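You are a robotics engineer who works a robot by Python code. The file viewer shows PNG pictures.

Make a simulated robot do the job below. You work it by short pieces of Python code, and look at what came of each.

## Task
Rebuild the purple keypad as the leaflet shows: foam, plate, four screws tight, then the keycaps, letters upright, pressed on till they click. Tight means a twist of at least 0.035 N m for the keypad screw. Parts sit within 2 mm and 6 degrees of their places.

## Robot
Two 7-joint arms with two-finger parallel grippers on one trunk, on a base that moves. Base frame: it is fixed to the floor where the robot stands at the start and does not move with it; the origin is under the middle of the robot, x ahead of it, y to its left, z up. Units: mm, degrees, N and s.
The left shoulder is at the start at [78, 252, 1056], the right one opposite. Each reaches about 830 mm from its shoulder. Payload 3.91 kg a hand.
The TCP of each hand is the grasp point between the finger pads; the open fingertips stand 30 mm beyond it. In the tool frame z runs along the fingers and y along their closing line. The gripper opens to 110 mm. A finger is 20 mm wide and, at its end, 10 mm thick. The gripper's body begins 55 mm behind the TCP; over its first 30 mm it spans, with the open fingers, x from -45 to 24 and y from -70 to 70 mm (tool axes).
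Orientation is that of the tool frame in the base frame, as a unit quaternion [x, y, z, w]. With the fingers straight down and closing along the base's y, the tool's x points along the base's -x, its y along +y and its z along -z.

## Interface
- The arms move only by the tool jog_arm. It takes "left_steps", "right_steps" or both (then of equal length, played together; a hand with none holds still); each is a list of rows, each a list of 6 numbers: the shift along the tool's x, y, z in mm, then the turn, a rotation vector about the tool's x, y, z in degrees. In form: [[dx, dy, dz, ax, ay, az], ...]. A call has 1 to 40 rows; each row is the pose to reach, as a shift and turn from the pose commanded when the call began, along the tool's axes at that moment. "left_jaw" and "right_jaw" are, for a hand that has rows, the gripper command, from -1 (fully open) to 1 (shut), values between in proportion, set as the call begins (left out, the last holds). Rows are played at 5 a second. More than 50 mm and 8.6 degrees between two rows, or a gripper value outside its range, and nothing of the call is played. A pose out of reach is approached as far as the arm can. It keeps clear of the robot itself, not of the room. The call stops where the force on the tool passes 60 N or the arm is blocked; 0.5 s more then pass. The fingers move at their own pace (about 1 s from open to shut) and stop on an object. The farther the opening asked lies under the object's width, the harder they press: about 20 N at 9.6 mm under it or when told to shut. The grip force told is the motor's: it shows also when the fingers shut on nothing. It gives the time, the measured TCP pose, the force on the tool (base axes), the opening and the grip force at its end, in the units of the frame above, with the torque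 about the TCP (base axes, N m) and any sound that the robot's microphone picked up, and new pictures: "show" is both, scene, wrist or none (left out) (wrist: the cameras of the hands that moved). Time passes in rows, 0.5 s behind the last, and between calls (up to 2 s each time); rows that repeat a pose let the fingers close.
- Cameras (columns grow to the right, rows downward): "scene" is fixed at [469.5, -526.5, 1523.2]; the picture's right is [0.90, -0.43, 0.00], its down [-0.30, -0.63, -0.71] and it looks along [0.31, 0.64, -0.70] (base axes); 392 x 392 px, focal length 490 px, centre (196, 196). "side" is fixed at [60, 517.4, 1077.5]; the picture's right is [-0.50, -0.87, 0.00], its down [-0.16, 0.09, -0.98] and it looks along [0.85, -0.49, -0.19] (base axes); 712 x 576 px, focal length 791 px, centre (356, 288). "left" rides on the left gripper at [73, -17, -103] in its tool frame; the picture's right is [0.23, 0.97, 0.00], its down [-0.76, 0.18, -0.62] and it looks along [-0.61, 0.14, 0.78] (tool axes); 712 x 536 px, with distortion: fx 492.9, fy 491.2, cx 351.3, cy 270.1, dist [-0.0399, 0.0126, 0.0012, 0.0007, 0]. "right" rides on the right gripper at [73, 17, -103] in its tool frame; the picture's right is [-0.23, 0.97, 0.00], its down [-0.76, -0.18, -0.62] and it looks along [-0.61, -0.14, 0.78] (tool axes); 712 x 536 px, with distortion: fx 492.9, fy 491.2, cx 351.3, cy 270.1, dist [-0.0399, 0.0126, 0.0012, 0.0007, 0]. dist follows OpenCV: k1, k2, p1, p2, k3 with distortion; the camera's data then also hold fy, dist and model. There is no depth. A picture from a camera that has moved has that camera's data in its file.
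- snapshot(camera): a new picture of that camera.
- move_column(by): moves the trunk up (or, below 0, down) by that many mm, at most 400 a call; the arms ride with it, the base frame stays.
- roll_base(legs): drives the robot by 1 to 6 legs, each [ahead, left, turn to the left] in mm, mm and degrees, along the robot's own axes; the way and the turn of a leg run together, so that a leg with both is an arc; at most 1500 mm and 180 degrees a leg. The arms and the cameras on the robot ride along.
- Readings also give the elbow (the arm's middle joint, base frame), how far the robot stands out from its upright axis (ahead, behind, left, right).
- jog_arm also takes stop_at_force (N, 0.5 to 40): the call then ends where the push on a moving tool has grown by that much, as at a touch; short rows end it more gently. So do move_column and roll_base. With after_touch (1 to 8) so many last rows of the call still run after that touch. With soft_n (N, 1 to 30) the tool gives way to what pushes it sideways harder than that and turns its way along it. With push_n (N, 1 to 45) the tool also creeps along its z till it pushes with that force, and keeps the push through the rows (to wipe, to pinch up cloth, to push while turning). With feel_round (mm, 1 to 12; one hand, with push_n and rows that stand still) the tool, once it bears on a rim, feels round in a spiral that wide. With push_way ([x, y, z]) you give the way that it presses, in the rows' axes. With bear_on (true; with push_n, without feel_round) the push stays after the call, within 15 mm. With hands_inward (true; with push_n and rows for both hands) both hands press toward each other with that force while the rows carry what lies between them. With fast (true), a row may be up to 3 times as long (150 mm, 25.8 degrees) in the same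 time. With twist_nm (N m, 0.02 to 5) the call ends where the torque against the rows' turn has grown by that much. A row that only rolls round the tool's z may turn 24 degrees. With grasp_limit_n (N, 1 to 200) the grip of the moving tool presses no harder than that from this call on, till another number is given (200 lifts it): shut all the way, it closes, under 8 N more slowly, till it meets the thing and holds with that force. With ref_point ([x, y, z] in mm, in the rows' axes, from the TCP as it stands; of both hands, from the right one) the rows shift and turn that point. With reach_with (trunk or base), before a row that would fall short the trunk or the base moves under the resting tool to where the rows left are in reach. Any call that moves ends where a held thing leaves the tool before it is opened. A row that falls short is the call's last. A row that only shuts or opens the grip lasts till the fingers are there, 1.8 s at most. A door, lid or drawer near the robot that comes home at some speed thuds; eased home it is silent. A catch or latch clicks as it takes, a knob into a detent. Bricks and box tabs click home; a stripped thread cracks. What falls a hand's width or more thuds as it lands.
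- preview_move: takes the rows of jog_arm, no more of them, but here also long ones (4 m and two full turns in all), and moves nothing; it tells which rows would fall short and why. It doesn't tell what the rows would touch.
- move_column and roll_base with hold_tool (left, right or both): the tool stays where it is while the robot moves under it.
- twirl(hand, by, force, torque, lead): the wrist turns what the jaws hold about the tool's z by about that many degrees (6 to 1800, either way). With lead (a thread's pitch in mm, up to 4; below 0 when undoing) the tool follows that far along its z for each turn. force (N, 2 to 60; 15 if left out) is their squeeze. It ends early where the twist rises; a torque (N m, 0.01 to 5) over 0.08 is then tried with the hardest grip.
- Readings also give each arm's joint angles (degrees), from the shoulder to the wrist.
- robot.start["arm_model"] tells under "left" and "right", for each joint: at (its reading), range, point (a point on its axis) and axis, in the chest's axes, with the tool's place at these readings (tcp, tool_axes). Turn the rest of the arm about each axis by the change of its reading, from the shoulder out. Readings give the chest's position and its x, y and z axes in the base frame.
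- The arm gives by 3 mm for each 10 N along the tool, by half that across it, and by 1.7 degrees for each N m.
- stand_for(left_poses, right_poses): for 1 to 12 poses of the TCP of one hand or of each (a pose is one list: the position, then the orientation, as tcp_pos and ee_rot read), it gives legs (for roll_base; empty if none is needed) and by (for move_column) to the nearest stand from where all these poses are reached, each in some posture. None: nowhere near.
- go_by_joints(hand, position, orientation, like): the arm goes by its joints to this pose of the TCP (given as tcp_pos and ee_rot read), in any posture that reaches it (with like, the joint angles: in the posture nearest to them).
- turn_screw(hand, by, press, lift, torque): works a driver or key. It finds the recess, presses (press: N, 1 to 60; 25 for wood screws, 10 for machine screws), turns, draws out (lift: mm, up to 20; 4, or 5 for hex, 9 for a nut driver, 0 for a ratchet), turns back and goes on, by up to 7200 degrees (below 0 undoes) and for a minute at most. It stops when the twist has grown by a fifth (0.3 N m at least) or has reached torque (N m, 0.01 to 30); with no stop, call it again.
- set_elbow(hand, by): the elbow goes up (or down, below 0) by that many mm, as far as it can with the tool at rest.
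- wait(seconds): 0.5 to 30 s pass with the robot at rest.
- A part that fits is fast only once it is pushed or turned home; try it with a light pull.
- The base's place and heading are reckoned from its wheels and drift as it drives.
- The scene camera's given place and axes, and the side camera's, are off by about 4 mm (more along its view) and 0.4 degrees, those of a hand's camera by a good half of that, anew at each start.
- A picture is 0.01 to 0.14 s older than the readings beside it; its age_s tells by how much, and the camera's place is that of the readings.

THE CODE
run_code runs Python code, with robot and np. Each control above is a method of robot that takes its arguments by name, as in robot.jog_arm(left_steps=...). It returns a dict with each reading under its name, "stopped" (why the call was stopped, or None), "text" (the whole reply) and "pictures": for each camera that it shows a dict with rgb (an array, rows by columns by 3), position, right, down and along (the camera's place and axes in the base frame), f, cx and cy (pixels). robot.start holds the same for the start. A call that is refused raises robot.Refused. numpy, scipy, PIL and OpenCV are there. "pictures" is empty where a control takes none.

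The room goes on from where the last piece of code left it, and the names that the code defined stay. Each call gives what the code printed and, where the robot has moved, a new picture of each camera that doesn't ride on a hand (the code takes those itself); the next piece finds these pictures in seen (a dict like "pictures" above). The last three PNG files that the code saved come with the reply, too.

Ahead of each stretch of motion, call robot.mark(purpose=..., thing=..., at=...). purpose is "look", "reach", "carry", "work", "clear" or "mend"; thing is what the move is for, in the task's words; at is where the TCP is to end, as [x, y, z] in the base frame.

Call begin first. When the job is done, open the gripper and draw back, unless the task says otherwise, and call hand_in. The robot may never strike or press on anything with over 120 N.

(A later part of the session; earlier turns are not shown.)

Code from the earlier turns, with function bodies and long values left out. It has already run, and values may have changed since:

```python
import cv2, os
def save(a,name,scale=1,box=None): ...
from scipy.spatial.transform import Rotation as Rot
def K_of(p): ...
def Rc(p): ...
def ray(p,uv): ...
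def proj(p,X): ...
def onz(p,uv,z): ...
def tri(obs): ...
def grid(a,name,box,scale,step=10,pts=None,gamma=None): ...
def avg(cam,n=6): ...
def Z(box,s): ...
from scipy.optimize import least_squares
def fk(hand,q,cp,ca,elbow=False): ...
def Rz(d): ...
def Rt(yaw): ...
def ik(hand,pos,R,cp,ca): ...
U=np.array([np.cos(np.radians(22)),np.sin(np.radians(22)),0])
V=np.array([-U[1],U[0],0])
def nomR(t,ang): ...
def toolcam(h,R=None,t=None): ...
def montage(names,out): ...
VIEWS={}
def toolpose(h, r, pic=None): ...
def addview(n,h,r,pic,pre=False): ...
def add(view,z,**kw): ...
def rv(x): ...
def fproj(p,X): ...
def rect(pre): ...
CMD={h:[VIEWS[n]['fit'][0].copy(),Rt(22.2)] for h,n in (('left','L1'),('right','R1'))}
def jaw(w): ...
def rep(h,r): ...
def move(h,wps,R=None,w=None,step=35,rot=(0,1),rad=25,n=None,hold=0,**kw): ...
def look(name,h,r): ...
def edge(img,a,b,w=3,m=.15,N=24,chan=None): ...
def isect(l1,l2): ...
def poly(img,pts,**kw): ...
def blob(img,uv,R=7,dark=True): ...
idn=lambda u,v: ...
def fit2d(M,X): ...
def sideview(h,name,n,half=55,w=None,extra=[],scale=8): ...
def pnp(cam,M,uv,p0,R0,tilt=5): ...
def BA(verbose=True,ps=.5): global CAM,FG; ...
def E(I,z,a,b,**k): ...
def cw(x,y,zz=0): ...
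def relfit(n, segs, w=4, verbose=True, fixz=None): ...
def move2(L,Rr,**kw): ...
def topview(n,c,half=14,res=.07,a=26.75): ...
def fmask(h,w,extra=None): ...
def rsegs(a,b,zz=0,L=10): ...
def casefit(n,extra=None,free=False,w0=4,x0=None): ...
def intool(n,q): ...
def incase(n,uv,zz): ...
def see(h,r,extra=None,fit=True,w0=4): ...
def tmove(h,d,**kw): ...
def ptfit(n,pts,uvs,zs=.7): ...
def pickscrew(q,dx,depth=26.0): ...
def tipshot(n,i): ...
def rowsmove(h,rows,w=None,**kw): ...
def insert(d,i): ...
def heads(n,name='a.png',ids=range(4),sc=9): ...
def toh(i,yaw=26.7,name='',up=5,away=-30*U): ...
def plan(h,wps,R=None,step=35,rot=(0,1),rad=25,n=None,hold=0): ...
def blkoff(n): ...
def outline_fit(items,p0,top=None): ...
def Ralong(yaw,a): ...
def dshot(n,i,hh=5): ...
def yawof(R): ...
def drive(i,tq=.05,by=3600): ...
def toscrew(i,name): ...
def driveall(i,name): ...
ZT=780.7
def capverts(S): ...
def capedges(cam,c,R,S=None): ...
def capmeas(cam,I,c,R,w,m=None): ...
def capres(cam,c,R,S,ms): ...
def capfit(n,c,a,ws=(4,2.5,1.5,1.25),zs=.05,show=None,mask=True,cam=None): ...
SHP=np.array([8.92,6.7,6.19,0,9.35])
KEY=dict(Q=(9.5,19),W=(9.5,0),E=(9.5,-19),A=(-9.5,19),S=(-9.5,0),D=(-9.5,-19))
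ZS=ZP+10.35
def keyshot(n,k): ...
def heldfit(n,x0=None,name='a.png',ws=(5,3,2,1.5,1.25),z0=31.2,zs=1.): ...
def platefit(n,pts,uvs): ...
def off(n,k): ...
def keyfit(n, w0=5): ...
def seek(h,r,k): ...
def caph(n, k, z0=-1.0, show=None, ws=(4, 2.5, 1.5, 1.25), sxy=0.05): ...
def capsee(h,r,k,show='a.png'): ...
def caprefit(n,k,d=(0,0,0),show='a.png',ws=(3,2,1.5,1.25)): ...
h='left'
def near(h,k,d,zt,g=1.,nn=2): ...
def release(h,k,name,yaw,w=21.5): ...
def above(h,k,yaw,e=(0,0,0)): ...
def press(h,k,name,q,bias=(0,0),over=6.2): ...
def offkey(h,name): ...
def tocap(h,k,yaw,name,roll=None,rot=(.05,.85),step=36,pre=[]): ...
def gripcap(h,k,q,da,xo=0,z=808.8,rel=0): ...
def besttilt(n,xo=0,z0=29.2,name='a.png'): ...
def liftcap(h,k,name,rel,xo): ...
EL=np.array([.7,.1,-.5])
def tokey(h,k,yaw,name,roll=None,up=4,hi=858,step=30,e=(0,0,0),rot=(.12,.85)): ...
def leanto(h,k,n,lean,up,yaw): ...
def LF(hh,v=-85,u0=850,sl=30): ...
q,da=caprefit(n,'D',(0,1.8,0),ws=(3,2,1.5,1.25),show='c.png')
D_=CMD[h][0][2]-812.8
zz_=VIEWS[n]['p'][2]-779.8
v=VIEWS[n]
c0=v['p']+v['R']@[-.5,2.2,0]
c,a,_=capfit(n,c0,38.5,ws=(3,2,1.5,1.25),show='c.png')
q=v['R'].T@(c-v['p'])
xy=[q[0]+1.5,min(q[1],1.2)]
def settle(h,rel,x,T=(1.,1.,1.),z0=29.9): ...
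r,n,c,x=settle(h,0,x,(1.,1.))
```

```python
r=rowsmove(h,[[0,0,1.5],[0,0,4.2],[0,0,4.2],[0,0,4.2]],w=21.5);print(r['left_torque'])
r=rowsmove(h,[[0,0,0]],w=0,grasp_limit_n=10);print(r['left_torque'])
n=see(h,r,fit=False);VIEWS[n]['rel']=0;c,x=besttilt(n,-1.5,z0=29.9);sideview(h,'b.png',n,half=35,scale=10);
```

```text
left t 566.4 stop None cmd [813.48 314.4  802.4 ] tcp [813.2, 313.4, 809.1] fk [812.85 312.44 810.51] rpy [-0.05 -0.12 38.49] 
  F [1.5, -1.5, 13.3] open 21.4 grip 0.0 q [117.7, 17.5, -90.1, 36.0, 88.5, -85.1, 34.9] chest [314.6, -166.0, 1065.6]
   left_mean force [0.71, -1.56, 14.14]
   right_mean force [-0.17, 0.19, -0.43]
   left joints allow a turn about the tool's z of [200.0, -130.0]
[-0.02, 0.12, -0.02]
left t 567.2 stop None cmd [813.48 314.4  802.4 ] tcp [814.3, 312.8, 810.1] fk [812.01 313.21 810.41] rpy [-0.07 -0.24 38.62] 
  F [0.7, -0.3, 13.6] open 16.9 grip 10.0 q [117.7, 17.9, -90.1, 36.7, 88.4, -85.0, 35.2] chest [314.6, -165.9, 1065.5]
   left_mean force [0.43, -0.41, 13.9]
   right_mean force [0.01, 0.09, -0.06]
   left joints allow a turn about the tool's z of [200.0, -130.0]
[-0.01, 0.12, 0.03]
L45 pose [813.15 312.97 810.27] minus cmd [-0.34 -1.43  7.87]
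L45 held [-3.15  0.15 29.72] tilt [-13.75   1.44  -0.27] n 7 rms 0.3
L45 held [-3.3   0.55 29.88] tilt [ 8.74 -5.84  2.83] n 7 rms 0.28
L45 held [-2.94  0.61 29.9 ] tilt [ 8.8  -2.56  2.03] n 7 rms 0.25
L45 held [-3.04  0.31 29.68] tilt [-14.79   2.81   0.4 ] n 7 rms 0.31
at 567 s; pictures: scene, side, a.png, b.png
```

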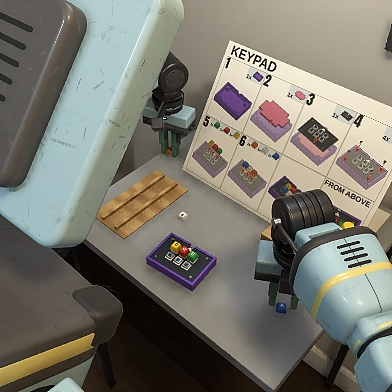

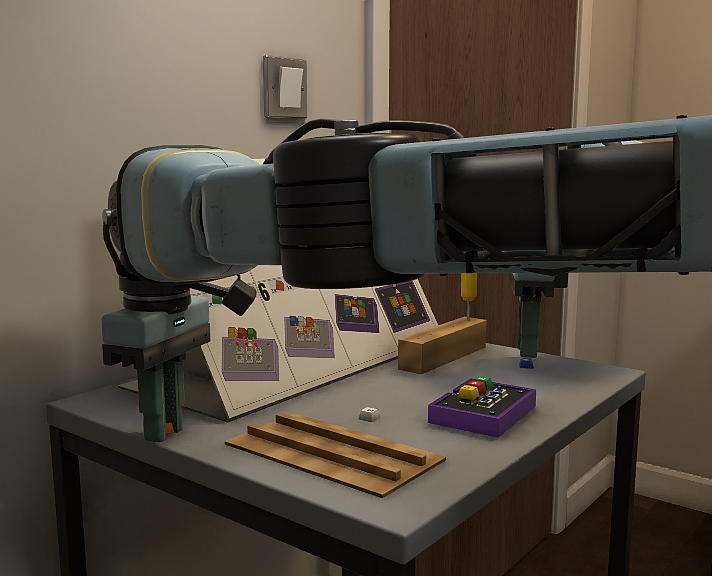

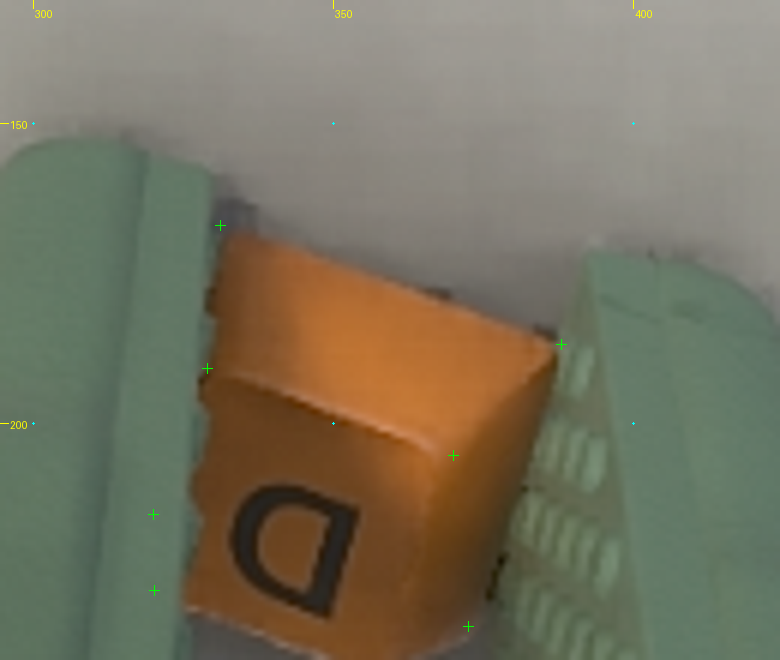

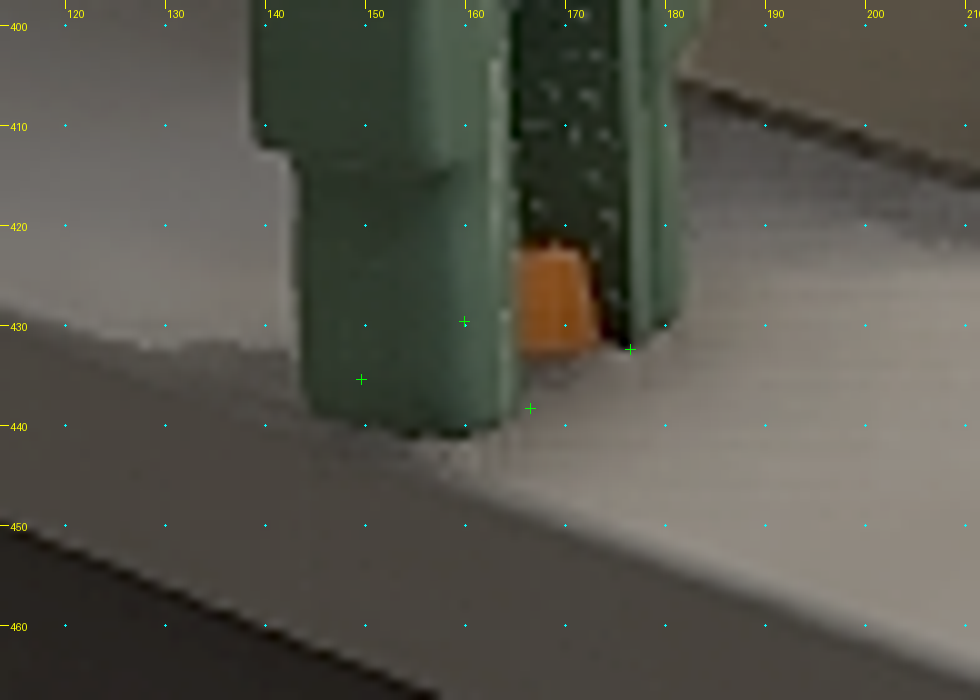

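```python
robot.mark(purpose='mend',thing='orange D keycap: grip it leaning the other way',at=[813.2,313,810])
r=rowsmove(h,[[0,-.5,0,-.35,.12,0]]*3,w=21.5);print(r['left_torque'])
def cop(h,r):
    F=np.array(r.get(h+'_mean force',r[h+'_force']));T=np.array(r[h+'_torque']);p=np.array([-(T[1]+.03*F[0])/F[2],(T[0]-.03*F[1])/F[2],0])*1000;q=CMD[h][1].T@p;print('  centre of pressure (tool)',q[:2]);return q
if cop(h,r)[1]>-2: r=rowsmove(h,[[0,0,0,-.25,0,0]]*2);cop(h,r)
r=rowsmove(h,[[0,0,0]],w=0,grasp_limit_n=10);cop(h,r)
n=see(h,r,fit=False);VIEWS[n]['rel']=0;c,x=besttilt(n,-2,z0=28);sideview(h,'b.png',n,half=35,scale=10);
```

```text
left t 568.5 stop None cmd [813.79 314.01 802.39] tcp [814.5, 308.6, 810.4] fk [815.37 308.98 810.18] rpy [-0.03 -0.24 38.21] 
  F [6.4, -4.9, 13.4] open 24.1 grip 0.1 q [117.6, 17.0, -89.8, 35.7, 88.1, -85.1, 34.8] chest [315.1, -166.4, 1065.5]
   left_mean force [4.8, -4.28, 13.29]
   right_mean force [-0.11, 0.23, 0.27]
   left joints allow a turn about the tool's z of [200.0, -130.0]
[-0.06, 0.03, 0.05]
  centre of pressure (tool) [ 7.08 12.16]
left t 569.4 stop None cmd [813.79 314.01 802.39] tcp [815.1, 310.4, 810.8] fk [814.41 309.58 810.14] rpy [-0.03 -0.   38.17] 
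  F [2.9, -3.2, 13.1] open 21.8 grip 2.0 q [117.6, 16.9, -89.8, 35.4, 88.2, -85.3, 34.5] chest [314.8, -166.2, 1065.5]
   left joints allow a turn about the tool's z of [200.0, -130.0]
  centre of pressure (tool) [  6.39 -10.91]
left t 570.2 stop None cmd [813.79 314.01 802.39] tcp [814.8, 310.6, 810.1] fk [813.78 311.14 810.07] rpy [ 0.17  0.03 38.17] 
  F [1.9, -1.9, 12.3] open 17.4 grip 8.7 q [117.6, 16.9, -89.8, 35.2, 88.1, -85.4, 34.3] chest [314.7, -166.0, 1065.5]
   left_mean force [2.62, -2.18, 12.25]
   right_mean force [0.05, 0.0, 0.19]
   left joints allow a turn about the tool's z of [200.0, -130.0]
  centre of pressure (tool) [  0.18 -14.9 ]
L46 pose [814.55 311.04 810.26] minus cmd [ 0.75 -2.96  7.87]
L46 held [-1.1   0.01 28.2 ] tilt [-1.86  1.99  0.05] n 6 rms 0.18
L46 held [-1.1   0.01 28.2 ] tilt [-1.85  2.    0.05] n 6 rms 0.18
L46 held [-1.07 -0.01 28.14] tilt [15.67  2.15  9.6 ] n 7 rms 0.21
L46 held [-1.1   0.01 28.2 ] tilt [-1.85  2.    0.05] n 6 rms 0.18
at 570 s; pictures: scene, side, a.png, b.png
```

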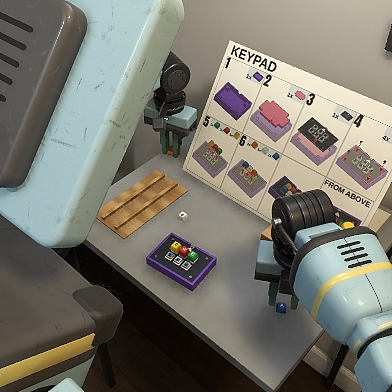

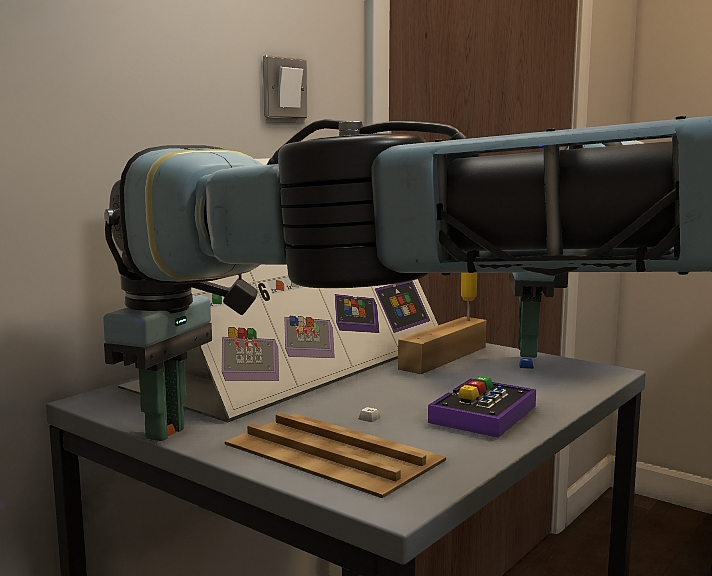

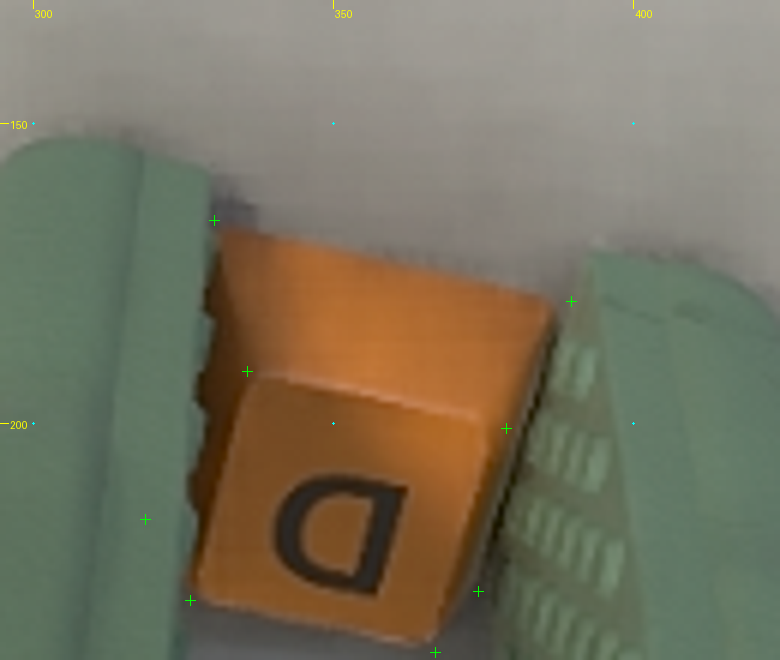

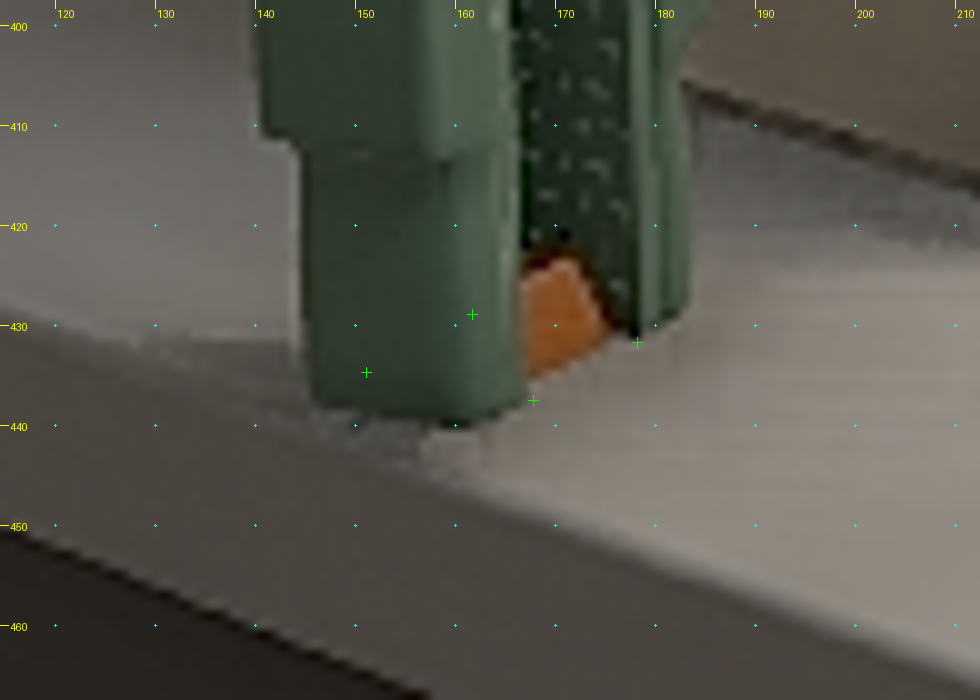

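```python
robot.mark(purpose='carry',thing='orange D keycap',at=list(cw(*KEY['D'],ZS+30)))
r=rowsmove(h,[[0,-2,-7.5],[1,-3,-14]],grasp_limit_n=4)
n=see(h,r,fit=False);VIEWS[n]['rel']=0;c,x=besttilt(n,-2,z0=29.5);sideview(h,'b.png',n,half=35,scale=10);
```

```text
left t 571.0 stop None cmd [815.   310.91 816.36] tcp [815.1, 310.3, 815.6] fk [813.7  311.69 817.52] rpy [ 0.62  0.24 38.17] 
  F [1.2, 0.4, 0.5] open 17.4 grip 4.1 q [118.2, 17.0, -89.6, 35.8, 87.8, -86.5, 34.8] chest [315.5, -164.2, 1066.3]
   left joints allow a turn about the tool's z of [200.0, -130.0]
L47 pose [814.49 311.06 816.23] minus cmd [-0.52  0.15 -0.12]
L47 held [-1.82 -0.   29.42] tilt [-1.63  1.77  0.05] n 6 rms 0.06
L47 held [-1.82 -0.   29.42] tilt [-1.63  1.77  0.05] n 6 rms 0.06
L47 held [-1.85  0.29 29.41] tilt [14.37  1.54  7.47] n 7 rms 0.14
L47 held [-1.82 -0.   29.42] tilt [-1.62  1.77  0.05] n 6 rms 0.06
at 571 s; pictures: scene, side, a.png, b.png
```

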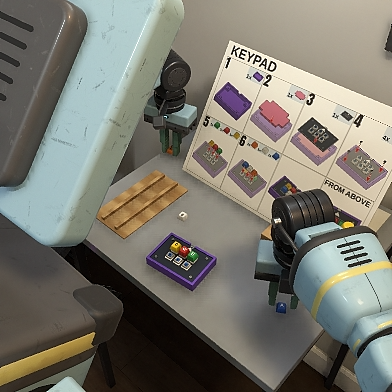

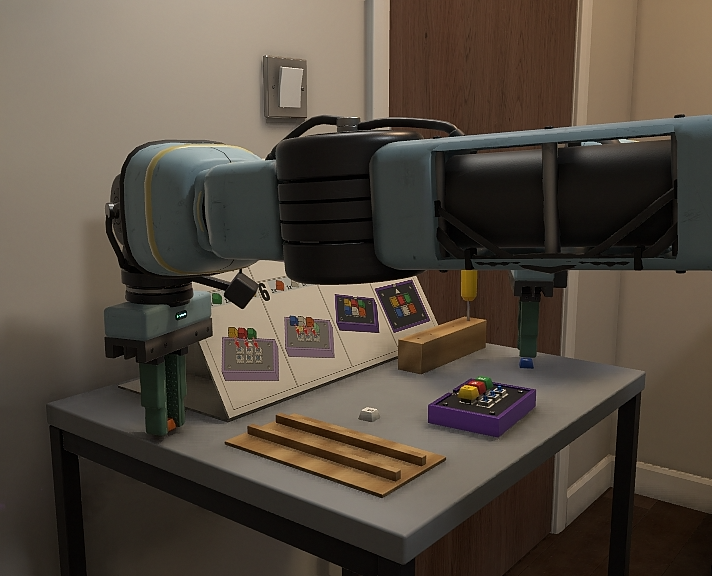

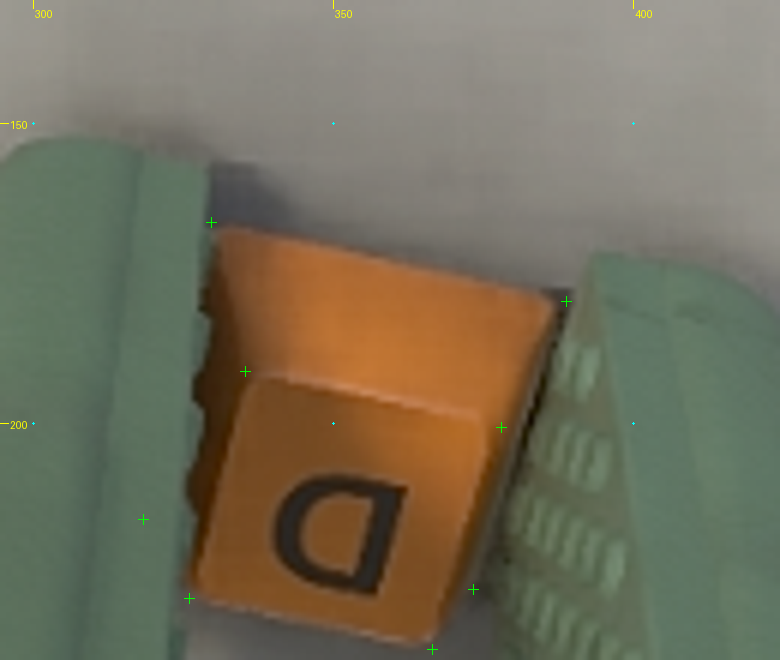

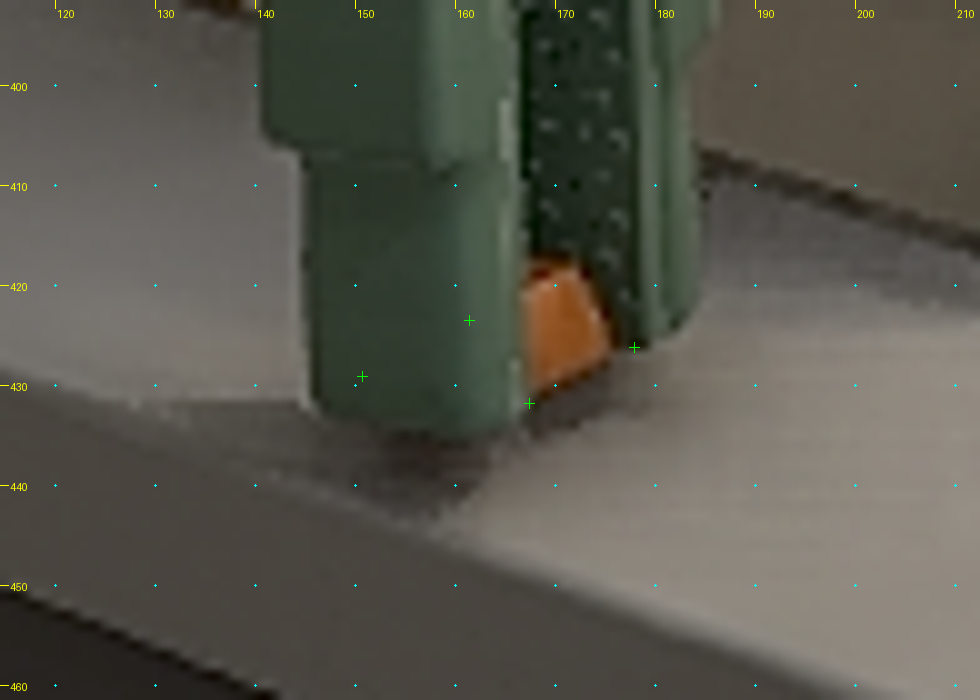

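```python
CIN=c.copy();CT=np.array([-1.,0,0]);YC=28.9
def tokey(h,k,yaw,name,roll=None,up=4,hi=858,step=30,e=(0,0,0),rot=(.12,.85),pre=None):
    R=Rt(yaw)@rv(CT).T;g=cw(*KEY[k],ZS+up)-R@CIN+e;p=CMD[h][0]
    robot.mark(purpose='carry',thing=name,at=list(g-[0,0,up]))
    return move(h,(pre or [[p[0],p[1],hi]])+[[g[0],g[1],hi+8],g],R if roll is None else roll,step=step,rad=14,rot=rot,hold=2)
r=tokey(h,'D',YC,'orange D keycap',up=5,e=EL,step=36,pre=[U*835+V*-28+[0,0,848]])
n,d=seek(h,r,'D');VIEWS[n]['rel']=0
c,x=besttilt(n,-2,z0=29.5,name='c.png');keyshot(n,'D')
```

```text
left t 572.9 stop stopped in row 7 (left hand): the held thing left the tool; the commanded pose is now the measured one cmd [748.96 160.64 855.47] tcp [749.2, 160.2, 855.1] fk [748.72 161.08 855.84] rpy [-0.1  -0.02 33.75] 
  F [0.5, 0.3, -0.8] open 1.7 grip 0.1 q [120.2, 26.7, -88.1, 82.6, 87.8, -90.5, 67.4] chest [315.1, -164.4, 1067.1]
   left joints allow a turn about the tool's z of [240.0, -100.0]
   stopped in row 7 (left hand) the held thing left the tool; the commanded pose is now the measured one
L48 pose [749.57 160.75 855.75] minus cmd [0.61 0.11 0.28]
L48 keyfit [0. 0. 0. 0.] n 0 rms nan
stem-cap (base) [ -49.41 -183.31  -17.69] true-cmd [0.61 0.11 0.28] yaw err 5.0
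L48 held [-0.   0.  29.5] tilt [0. 0. 0.] n 0 rms nan
L48 held [ 0.   0.  29.5] tilt [0. 0. 0.] n 0 rms nan
L48 held [-0.   0.  29.5] tilt [0. 0. 0.] n 0 rms nan
L48 held [-0.   0.  29.5] tilt [0. 0. 0.] n 0 rms nan
at 573 s; pictures: scene, side, c.png, a.png, b.png
```

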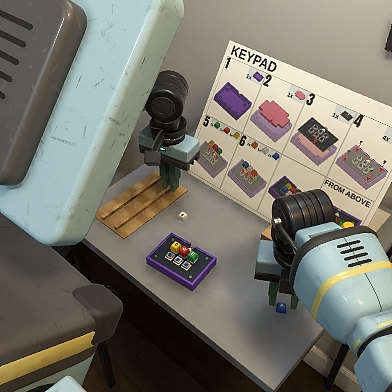

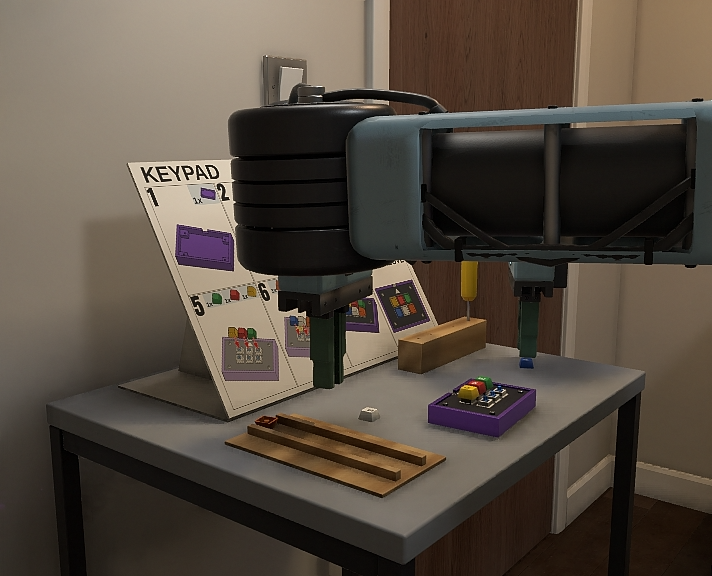

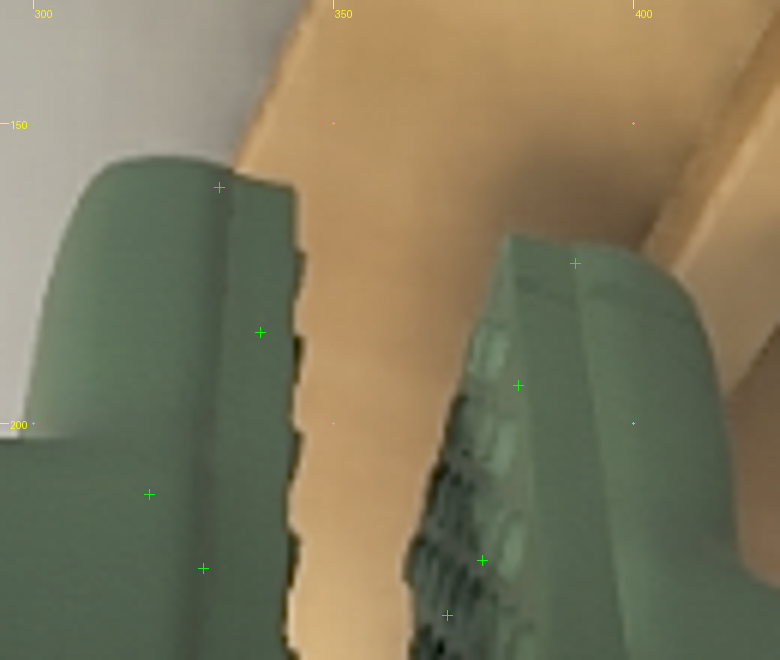

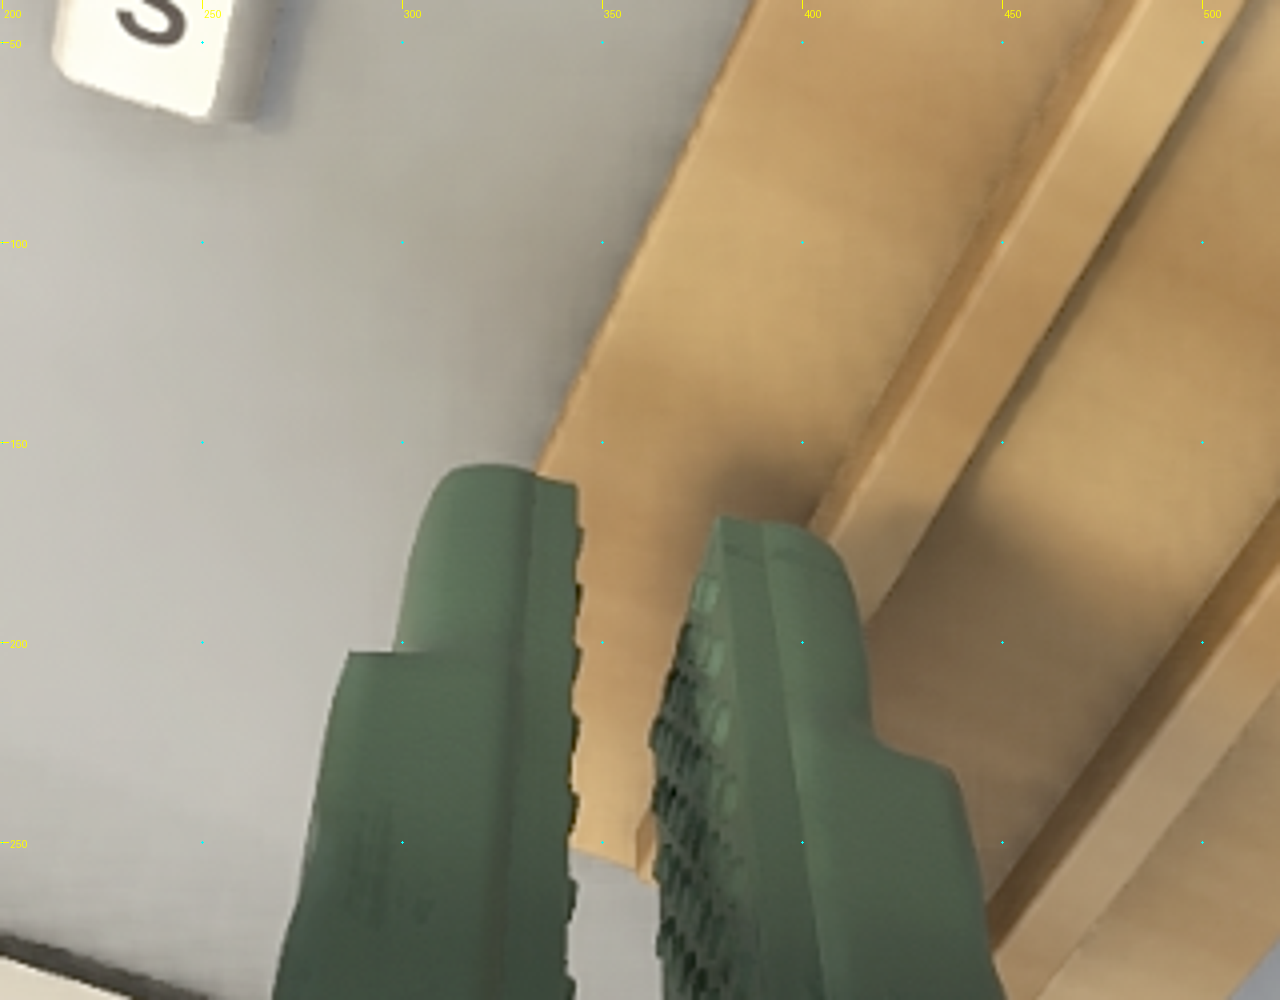

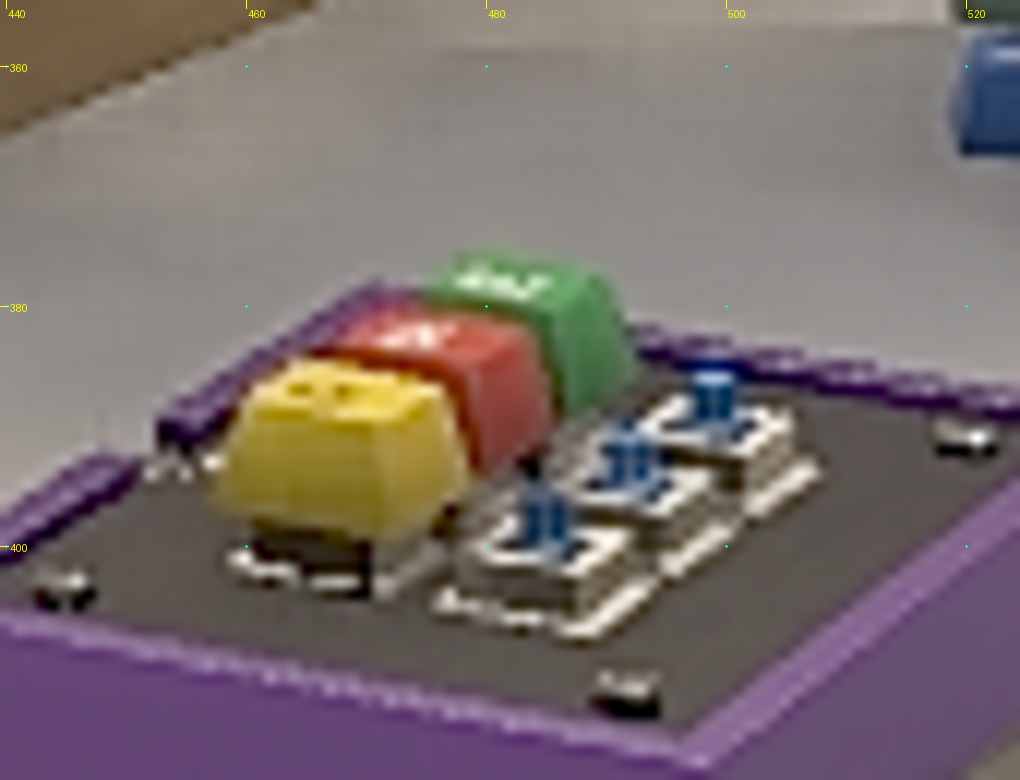

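```python
sd=avg('side',8);grid(sd['rgb'],'b.png',(220,400,310,455),13,step=10,gamma=.6)
sc=avg('scene',8);grid(sc['rgb'],'c.png',(90,150,210,250),8,step=20,gamma=.8)
ll=avg('left');grid(ll['rgb'],'a.png',(0,0,712,536),1.7,step=100,gamma=.7)
```

```text
at 573 s; pictures: b.png, c.png, a.png
```

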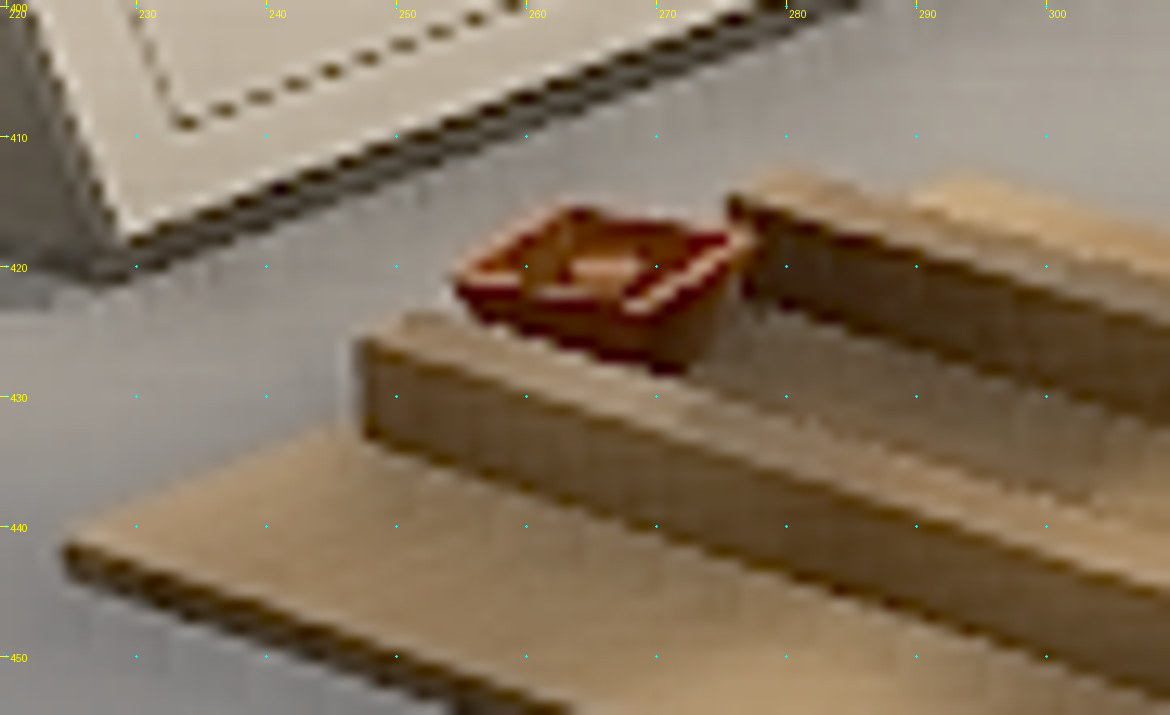

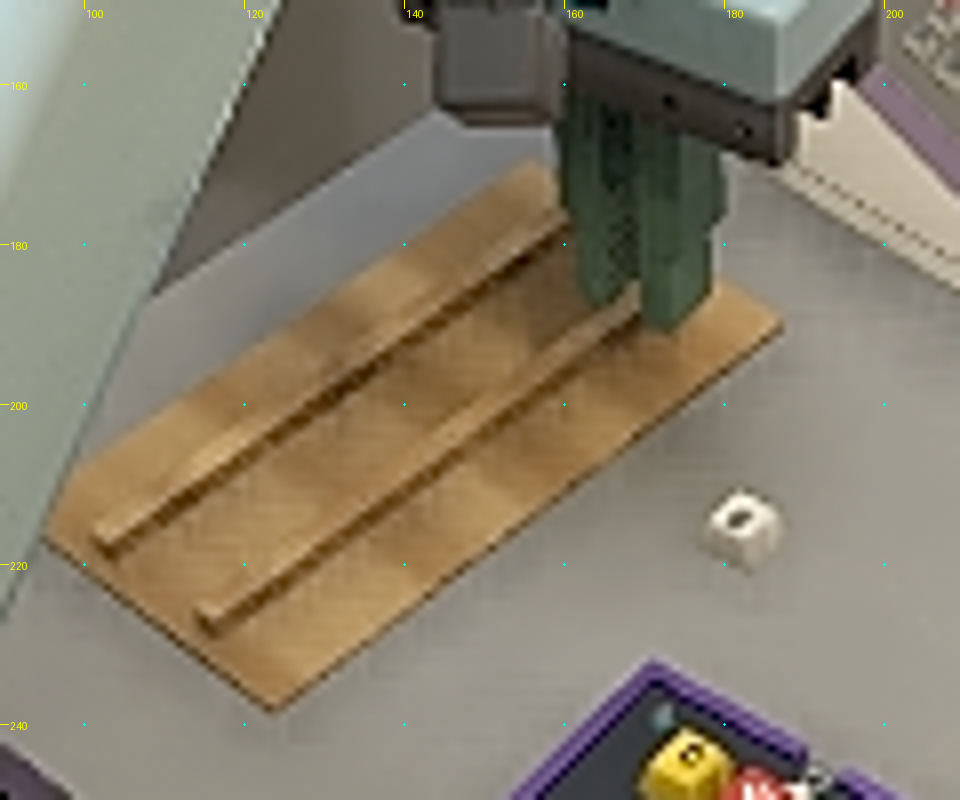

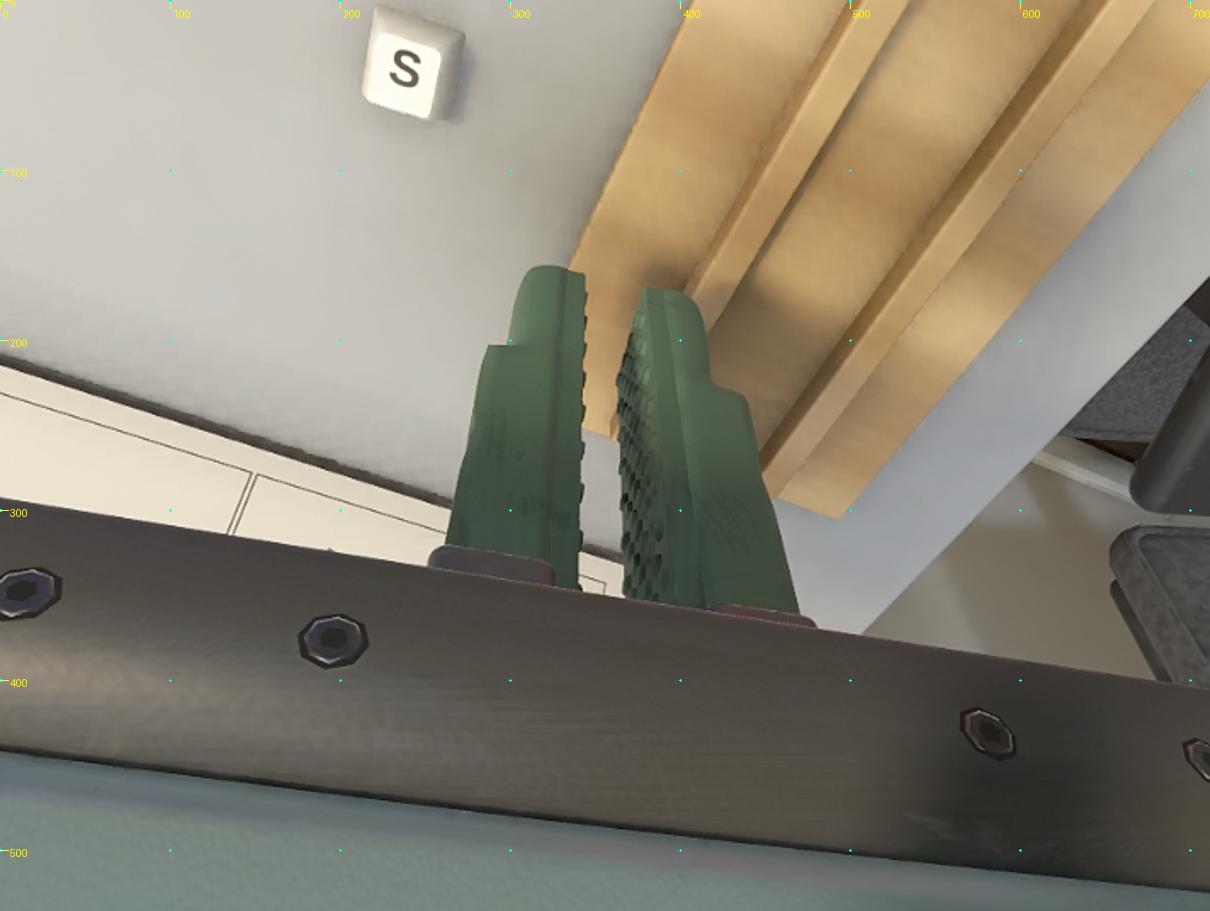

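```python
def uvz(P): return np.round([P@U,P@V,P[2]-ZT],1)
S_=CAM['side'];Lc=CAM['L48']
P,e=tri([(S_,(224.5,441)),(Lc,(839/1.7-.5,518/1.7-.5))]);print('rack far-left corner',uvz(P),e)
for nm,uv,hh in [('rack corner bottom',(224.5,443.3),0),('rack corner top',(224.5,441),2),('rib L base',(247.3,433),2),('rib L top outer',(247.2,425.7),9),('rib L top inner',(252,423.6),9),('rib R base inner',(276,422),2),('rib R top inner',(275.6,414.6),9),('rib R top outer',(280,412.8),9),('rack right',(294,413),2)]:
    print(nm,uvz(onz(S_,uv,ZT+hh)))
cs=np.array([onz(S_,uv,ZT+11.35) for uv in [(254,421.2),(263.3,415.5),(278,417.7),(268.8,423.4)]]);print([uvz(p) for p in cs],uvz(cs.mean(0)),[round(np.degrees(np.arctan2(*(cs[(i+1)%4]-cs[i])[1::-1])),1) for i in range(4)],np.linalg.norm(cs-np.roll(cs,1,0),axis=1))
for nm,uv,hh in [('rib R outer',(850,0),9),('rib R outer',(686,290),9),('rib R inner',(910,0),9),('rib R inner',(712,322),9),('rib L inner',(1122,0),9),('rib L inner',(764,470),9),('rib L outer',(1172,0),9),('rib L outer',(780,495),9)]:
    print(nm,uvz(onz(Lc,np.array(uv)/1.7-.5,ZT-.8+hh)))
print(r['left_joint angles'],[j['range'] for j in robot.start['arm_model']['left']['joints']] if 'joints' in robot.start['arm_model']['left'] else robot.start['arm_model']['left'])
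```

```text
rack far-left corner [804.  -35.5   2.3] [0.0, 0.0]
rack corner bottom [804.  -35.4   0. ]
rack corner top [804.6 -36.    2. ]
rib L base [802.9 -64.5   2. ]
rib L top outer [804.  -65.7   9. ]
rib L top inner [804.6 -72.8   9. ]
rib R base inner [ 802.4 -104.5    2. ]
rib R top inner [ 804.6 -106.3    9. ]
rib R top outer [ 804.9 -113.1    9. ]
rack right [ 806.6 -135.9    2. ]
[array([803.3, -74.4,  11.4]), array([807.9, -91.9,  11.4]), array([791.7, -96.7,  11.4]), array([787.3, -79.3,  11.4])] [797.6 -85.6  11.4] [np.float64(-53.3), np.float64(-141.7), np.float64(125.9), np.float64(38.9)] [16.72 18.1  16.96 17.92]
rib R outer [ 693.8 -111.2    8.2]
rib R outer [ 757.5 -110.3    8.2]
rib R inner [ 689.2 -101.4    8.2]
rib R inner [ 762.1 -101.1    8.2]
rib L inner [672.4 -66.6   8.2]
rib L inner [794.3 -67.3   8.2]
rib L outer [668.5 -58.3   8.2]
rib L outer [799.9 -58.9   8.2]
[120.2, 26.7, -88.1, 82.6, 87.8, -90.5, 67.4] {'at': [146.3, 35.95, -89.87, 94.04, 110.46, -102.38, 60.37], 'range': [[-66.0, 170.0], [-23.0, 147.0], [-147.0, 147.0], [2.0, 144.0], [-164.0, 164.0], [-115.0, 115.0], [-172.0, 172.0]], 'point': [[20.0, 182.0, 0.0], [20.0, 252.0, 0.0], [64.8, 310.6, 67.2], [179.2, 423.1, 238.8], [222.0, 355.5, 303.4], [282.8, 178.2, 395.5], [312.4, 178.2, 349.2]], 'axis': [[0.0, -1.0, 0.0], [-0.832, 0.0, 0.5548], [-0.4491, -0.5871, -0.6735], [0.8327, -0.0019, -0.5537], [-0.2913, 0.8489, -0.441], [-0.7322, -0.4945, -0.4682], [-0.5388, 0.0001, 0.8424]], 'slides': [False, False, False, False, False, False, False], 'tcp': [385.2, 178.2, 235.4], 'tool_axes': [[-0.8424, -0.0002, -0.5388], [-0.0001, 1.0, -0.0002], [0.5388, -0.0001, -0.8424]]}
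at 573 s; pictures: none, as the robot has not moved
```

```python
h='left';CMD[h]=[CMD[h][0],Rt(33.75)]
def P3(u,v,z): return U*u+V*v+np.array([0,0,779.9+z])
def Rp(yaw,pitch): return Rt(yaw)@rv([0,pitch,0])   # pitch>0: fingers swing toward tool +x, motor side down
print(Rp(-158,58)[:,2],Rp(-158,58)[:,0])
def pv(h,poses):
    p0,R0=CMD[h];rows=[[float(x) for x in np.r_[R0.T@(p-p0),Rot.from_matrix(R0.T@R).as_rotvec(degrees=True)]] for p,R in poses]
    return robot.preview_move(**{h+'_steps':rows})['text'][:400]
pick=(P3(797.6,-85,8)-Rp(-52.5,-15)@[0,0,30],Rp(-52.5,-15))
for yaw,u,v in [(-140,690,-168),(-140,780,-150),(-110,790,-150),(-68,790,-150),(112,790,-160)]:
    R=Rp(yaw,58);p=P3(u,v,10)-R@[0,0,30];R2=Rp(yaw,-15);p2=P3(u,v,10)-R2@[0,0,30]
    for pp,RR in ((p,R),(p2,R2)):
        q_,e_,pts=ik(h,pp,RR,r['chest position'],r['chest axes']);print(yaw,u,v,q_,round(e_,1),[uvz(np.array(x)) for x in np.array(pts)[[3,5]]])
    print('   ',pv(h,[pick,(P3(u,v,70),Rt(yaw)),(p,R),(p2,R2)]))
```

```text
[ 0.79  0.32 -0.53] [0.49 0.2  0.85]
Traceback (most recent call last):
  File "code134", line 12, in <module>
    q_,e_,pts=ik(h,pp,RR,r['chest position'],r['chest axes']);print(yaw,u,v,q_,round(e_,1),[uvz(np.array(x)) for x in np.array(pts)[[3,5]]])
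                                                                                                                      ~~~~~~~~~~~~~^^^^^^^
IndexError: index 3 is out of bounds for axis 0 with size 3
at 573 s; pictures: none, as the robot has not moved
```

```python
for yaw,u,v in [(-158,690,-168),(-140,780,-150),(-110,790,-150),(-68,790,-150),(112,790,-160)]:
    R=Rp(yaw,58);p=P3(u,v,10)-R@[0,0,30];R2=Rp(yaw,-15);p2=P3(u,v,10)-R2@[0,0,30]
    for pp,RR in ((p,R),(p2,R2)):
        q_,e_,el=ik(h,pp,RR,r['chest position'],r['chest axes']);print(yaw,u,v,q_,round(e_,1),uvz(np.array(el)))
    try: print('   ',pv(h,[pick,(P3(u,v,70),Rt(yaw)),(p,R),(p2,R2)]))
    except robot.Refused as e: print(e)
```

```text
-158 690 -168 [ 35.52  -0.96 -30.77 128.49 154.34  78.89  23.24] 0.0 [289.1 -39.2 -55.1]
-158 690 -168 [ 115.55  -13.07 -147.      2.    150.23 -112.19  172.  ] 119.0 [ 561.7 -108.2  211.2]
    left hand would fall short: row 2, 3, 4 (row 2: joint 3, 7 at its end (1 is at the shoulder); short by 33.0 mm and 59.0 degrees; another posture of the arm reaches the last pose; with reach_with the robot looks for a place from which the rows are in reach)
-140 780 -150 [ 111.16   23.13 -103.24  106.8    18.93  -94.73  -70.77] 0.0 [555.8  86.7 205.8]
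-140 780 -150 [ 120.23   13.71  -96.64   52.22  105.02  -91.32 -124.38] 0.0 [576.1  32.9 258.4]
    every row is in reach
-110 790 -150 [ 124.8     2.03 -120.04   82.67   52.56 -100.11  -45.71] 0.0 [580.2 -31.2 273.3]
-110 790 -150 [118.14  18.42 -91.77  57.07 103.17 -86.08 -94.6 ] 0.0 [570.2  59.6 249.3]
    every row is in reach
-68 790 -150 [ 107.29  -23.    -90.54   13.97   34.27 -112.52  -57.21] 3.7 [ 531.1 -174.9  197.4]
-68 790 -150 [114.71  26.66 -86.09  72.65  93.84 -77.59 -45.71] 0.0 [554.  105.4 234.8]
    left hand would fall short: row 3 (row 3: the arm would meet the robot's body; short by 7.0 mm and 7.0 degrees; another posture of the arm reaches the last pose; with reach_with the robot looks for a place from which the rows are in reach)
112 790 -160 [ 85.77  29.46 -46.98  67.47 106.38 -73.74 108.15] 0.0 [498.6 127.2 111.7]
112 790 -160 [ 124.37    8.23 -104.32   61.3    89.19  -90.43  142.66] 0.0 [579.9   1.9 278.4]
    every row is in reach
at 573 s; pictures: scene, side
```

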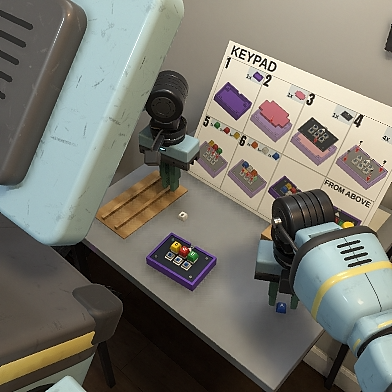

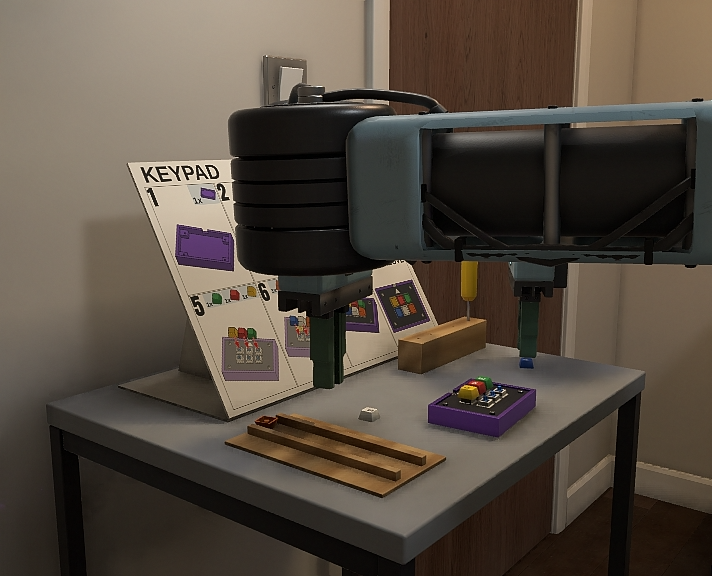

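```python
Rk=Rp(-52.5,-15);rim=P3(797.6,-84.5,11.35)
robot.mark(purpose='mend',thing='orange D keycap: pick it out of the rack to turn it over',at=list(rim-Rk@[0,0,26]))
r=move(h,[rim-Rk@[0,0,64],rim-Rk@[0,0,44]],Rk,w=25,step=25,rad=15,rot=(0,.9),hold=1,grasp_limit_n=10)
n=see(h,r,fit=False)
def rimfit(n,c,a,ws=(6,4,2.5,1.5),name='a.png'):
    v=VIEWS[n];cam=CAM[n];I=v['rgb'];Vv=capverts(SHP)[:4];x=np.zeros(3);m=cv2.erode(fmask(v['h'],v['r'][v['h']+'_opening']),np.ones((5,5),np.uint8))
    W=lambda q,x:c+[x[0],x[1],0]+Rz(a+x[2])@q
    S=[(Vv[i]+(Vv[i-1]-Vv[i])*t,Vv[i]+(Vv[i-1]-Vv[i])*(t+.35)) for i in range(4) for t in(.15,.5)]
    ch=np.repeat((255*(I[...,0]-I[...,1])/(I[...,0]+I[...,1]+5))[...,None],3,2)
    for w in ws:
        SS=[s for s in S if not any(m[int(u[1]),int(u[0])] for u in(fproj(cam,W(s[0],x)),fproj(cam,W(s[1],x))))]
        L=[edge(ch,fproj(cam,W(p,x)),fproj(cam,W(q,x)),w=w,m=0,N=8) for p,q in SS]
        s=least_squares(lambda x:[np.dot(fproj(cam,W(np.mean(s,0),x))-l[0],[-l[1][1],l[1][0]])/.4 for s,l in zip(SS,L)],x,loss='soft_l1');x=s.x
    grid(I,name,(250,90,470,270),5,step=50,gamma=.7,pts=proj(cam,[W(q,x) for q in Vv]));c2=W(np.zeros(3),x);print('rim',uvz(c2),a+x[2],len(SS),np.round(s.fun*.4,1),'in tool',v['R'].T@(c2-v['p']));return c2,a+x[2]
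rim2,a2=rimfit(n,rim,37.5);sideview(h,'b.png',n,half=45,scale=8);
```

```text
left t 575.9 stop None cmd [764.24 229.47 833.75] tcp [764.3, 229.3, 834.9] fk [764.26 228.57 835.05] rpy [ -0.02 -15.09 -52.26] 
  F [-0.3, -0.5, -0.8] open 24.7 grip 0.1 q [114.7, 36.0, -83.2, 77.9, 91.6, -78.1, -33.9] chest [315.6, -165.2, 1065.6]
   left joints allow a turn about the tool's z of [130.0, -200.0]
L49 pose [764.61 229.1  834.83] minus cmd [ 0.37 -0.37  1.08]
rim [797.4 -85.2  10.5] 41.00989665287717 8 [ 0.1  0.6  0.1 -0.8 -0.8  0.   0.6  0. ] in tool [ 0.26 -0.44 45.07]
at 576 s; pictures: scene, side, a.png, b.png
```

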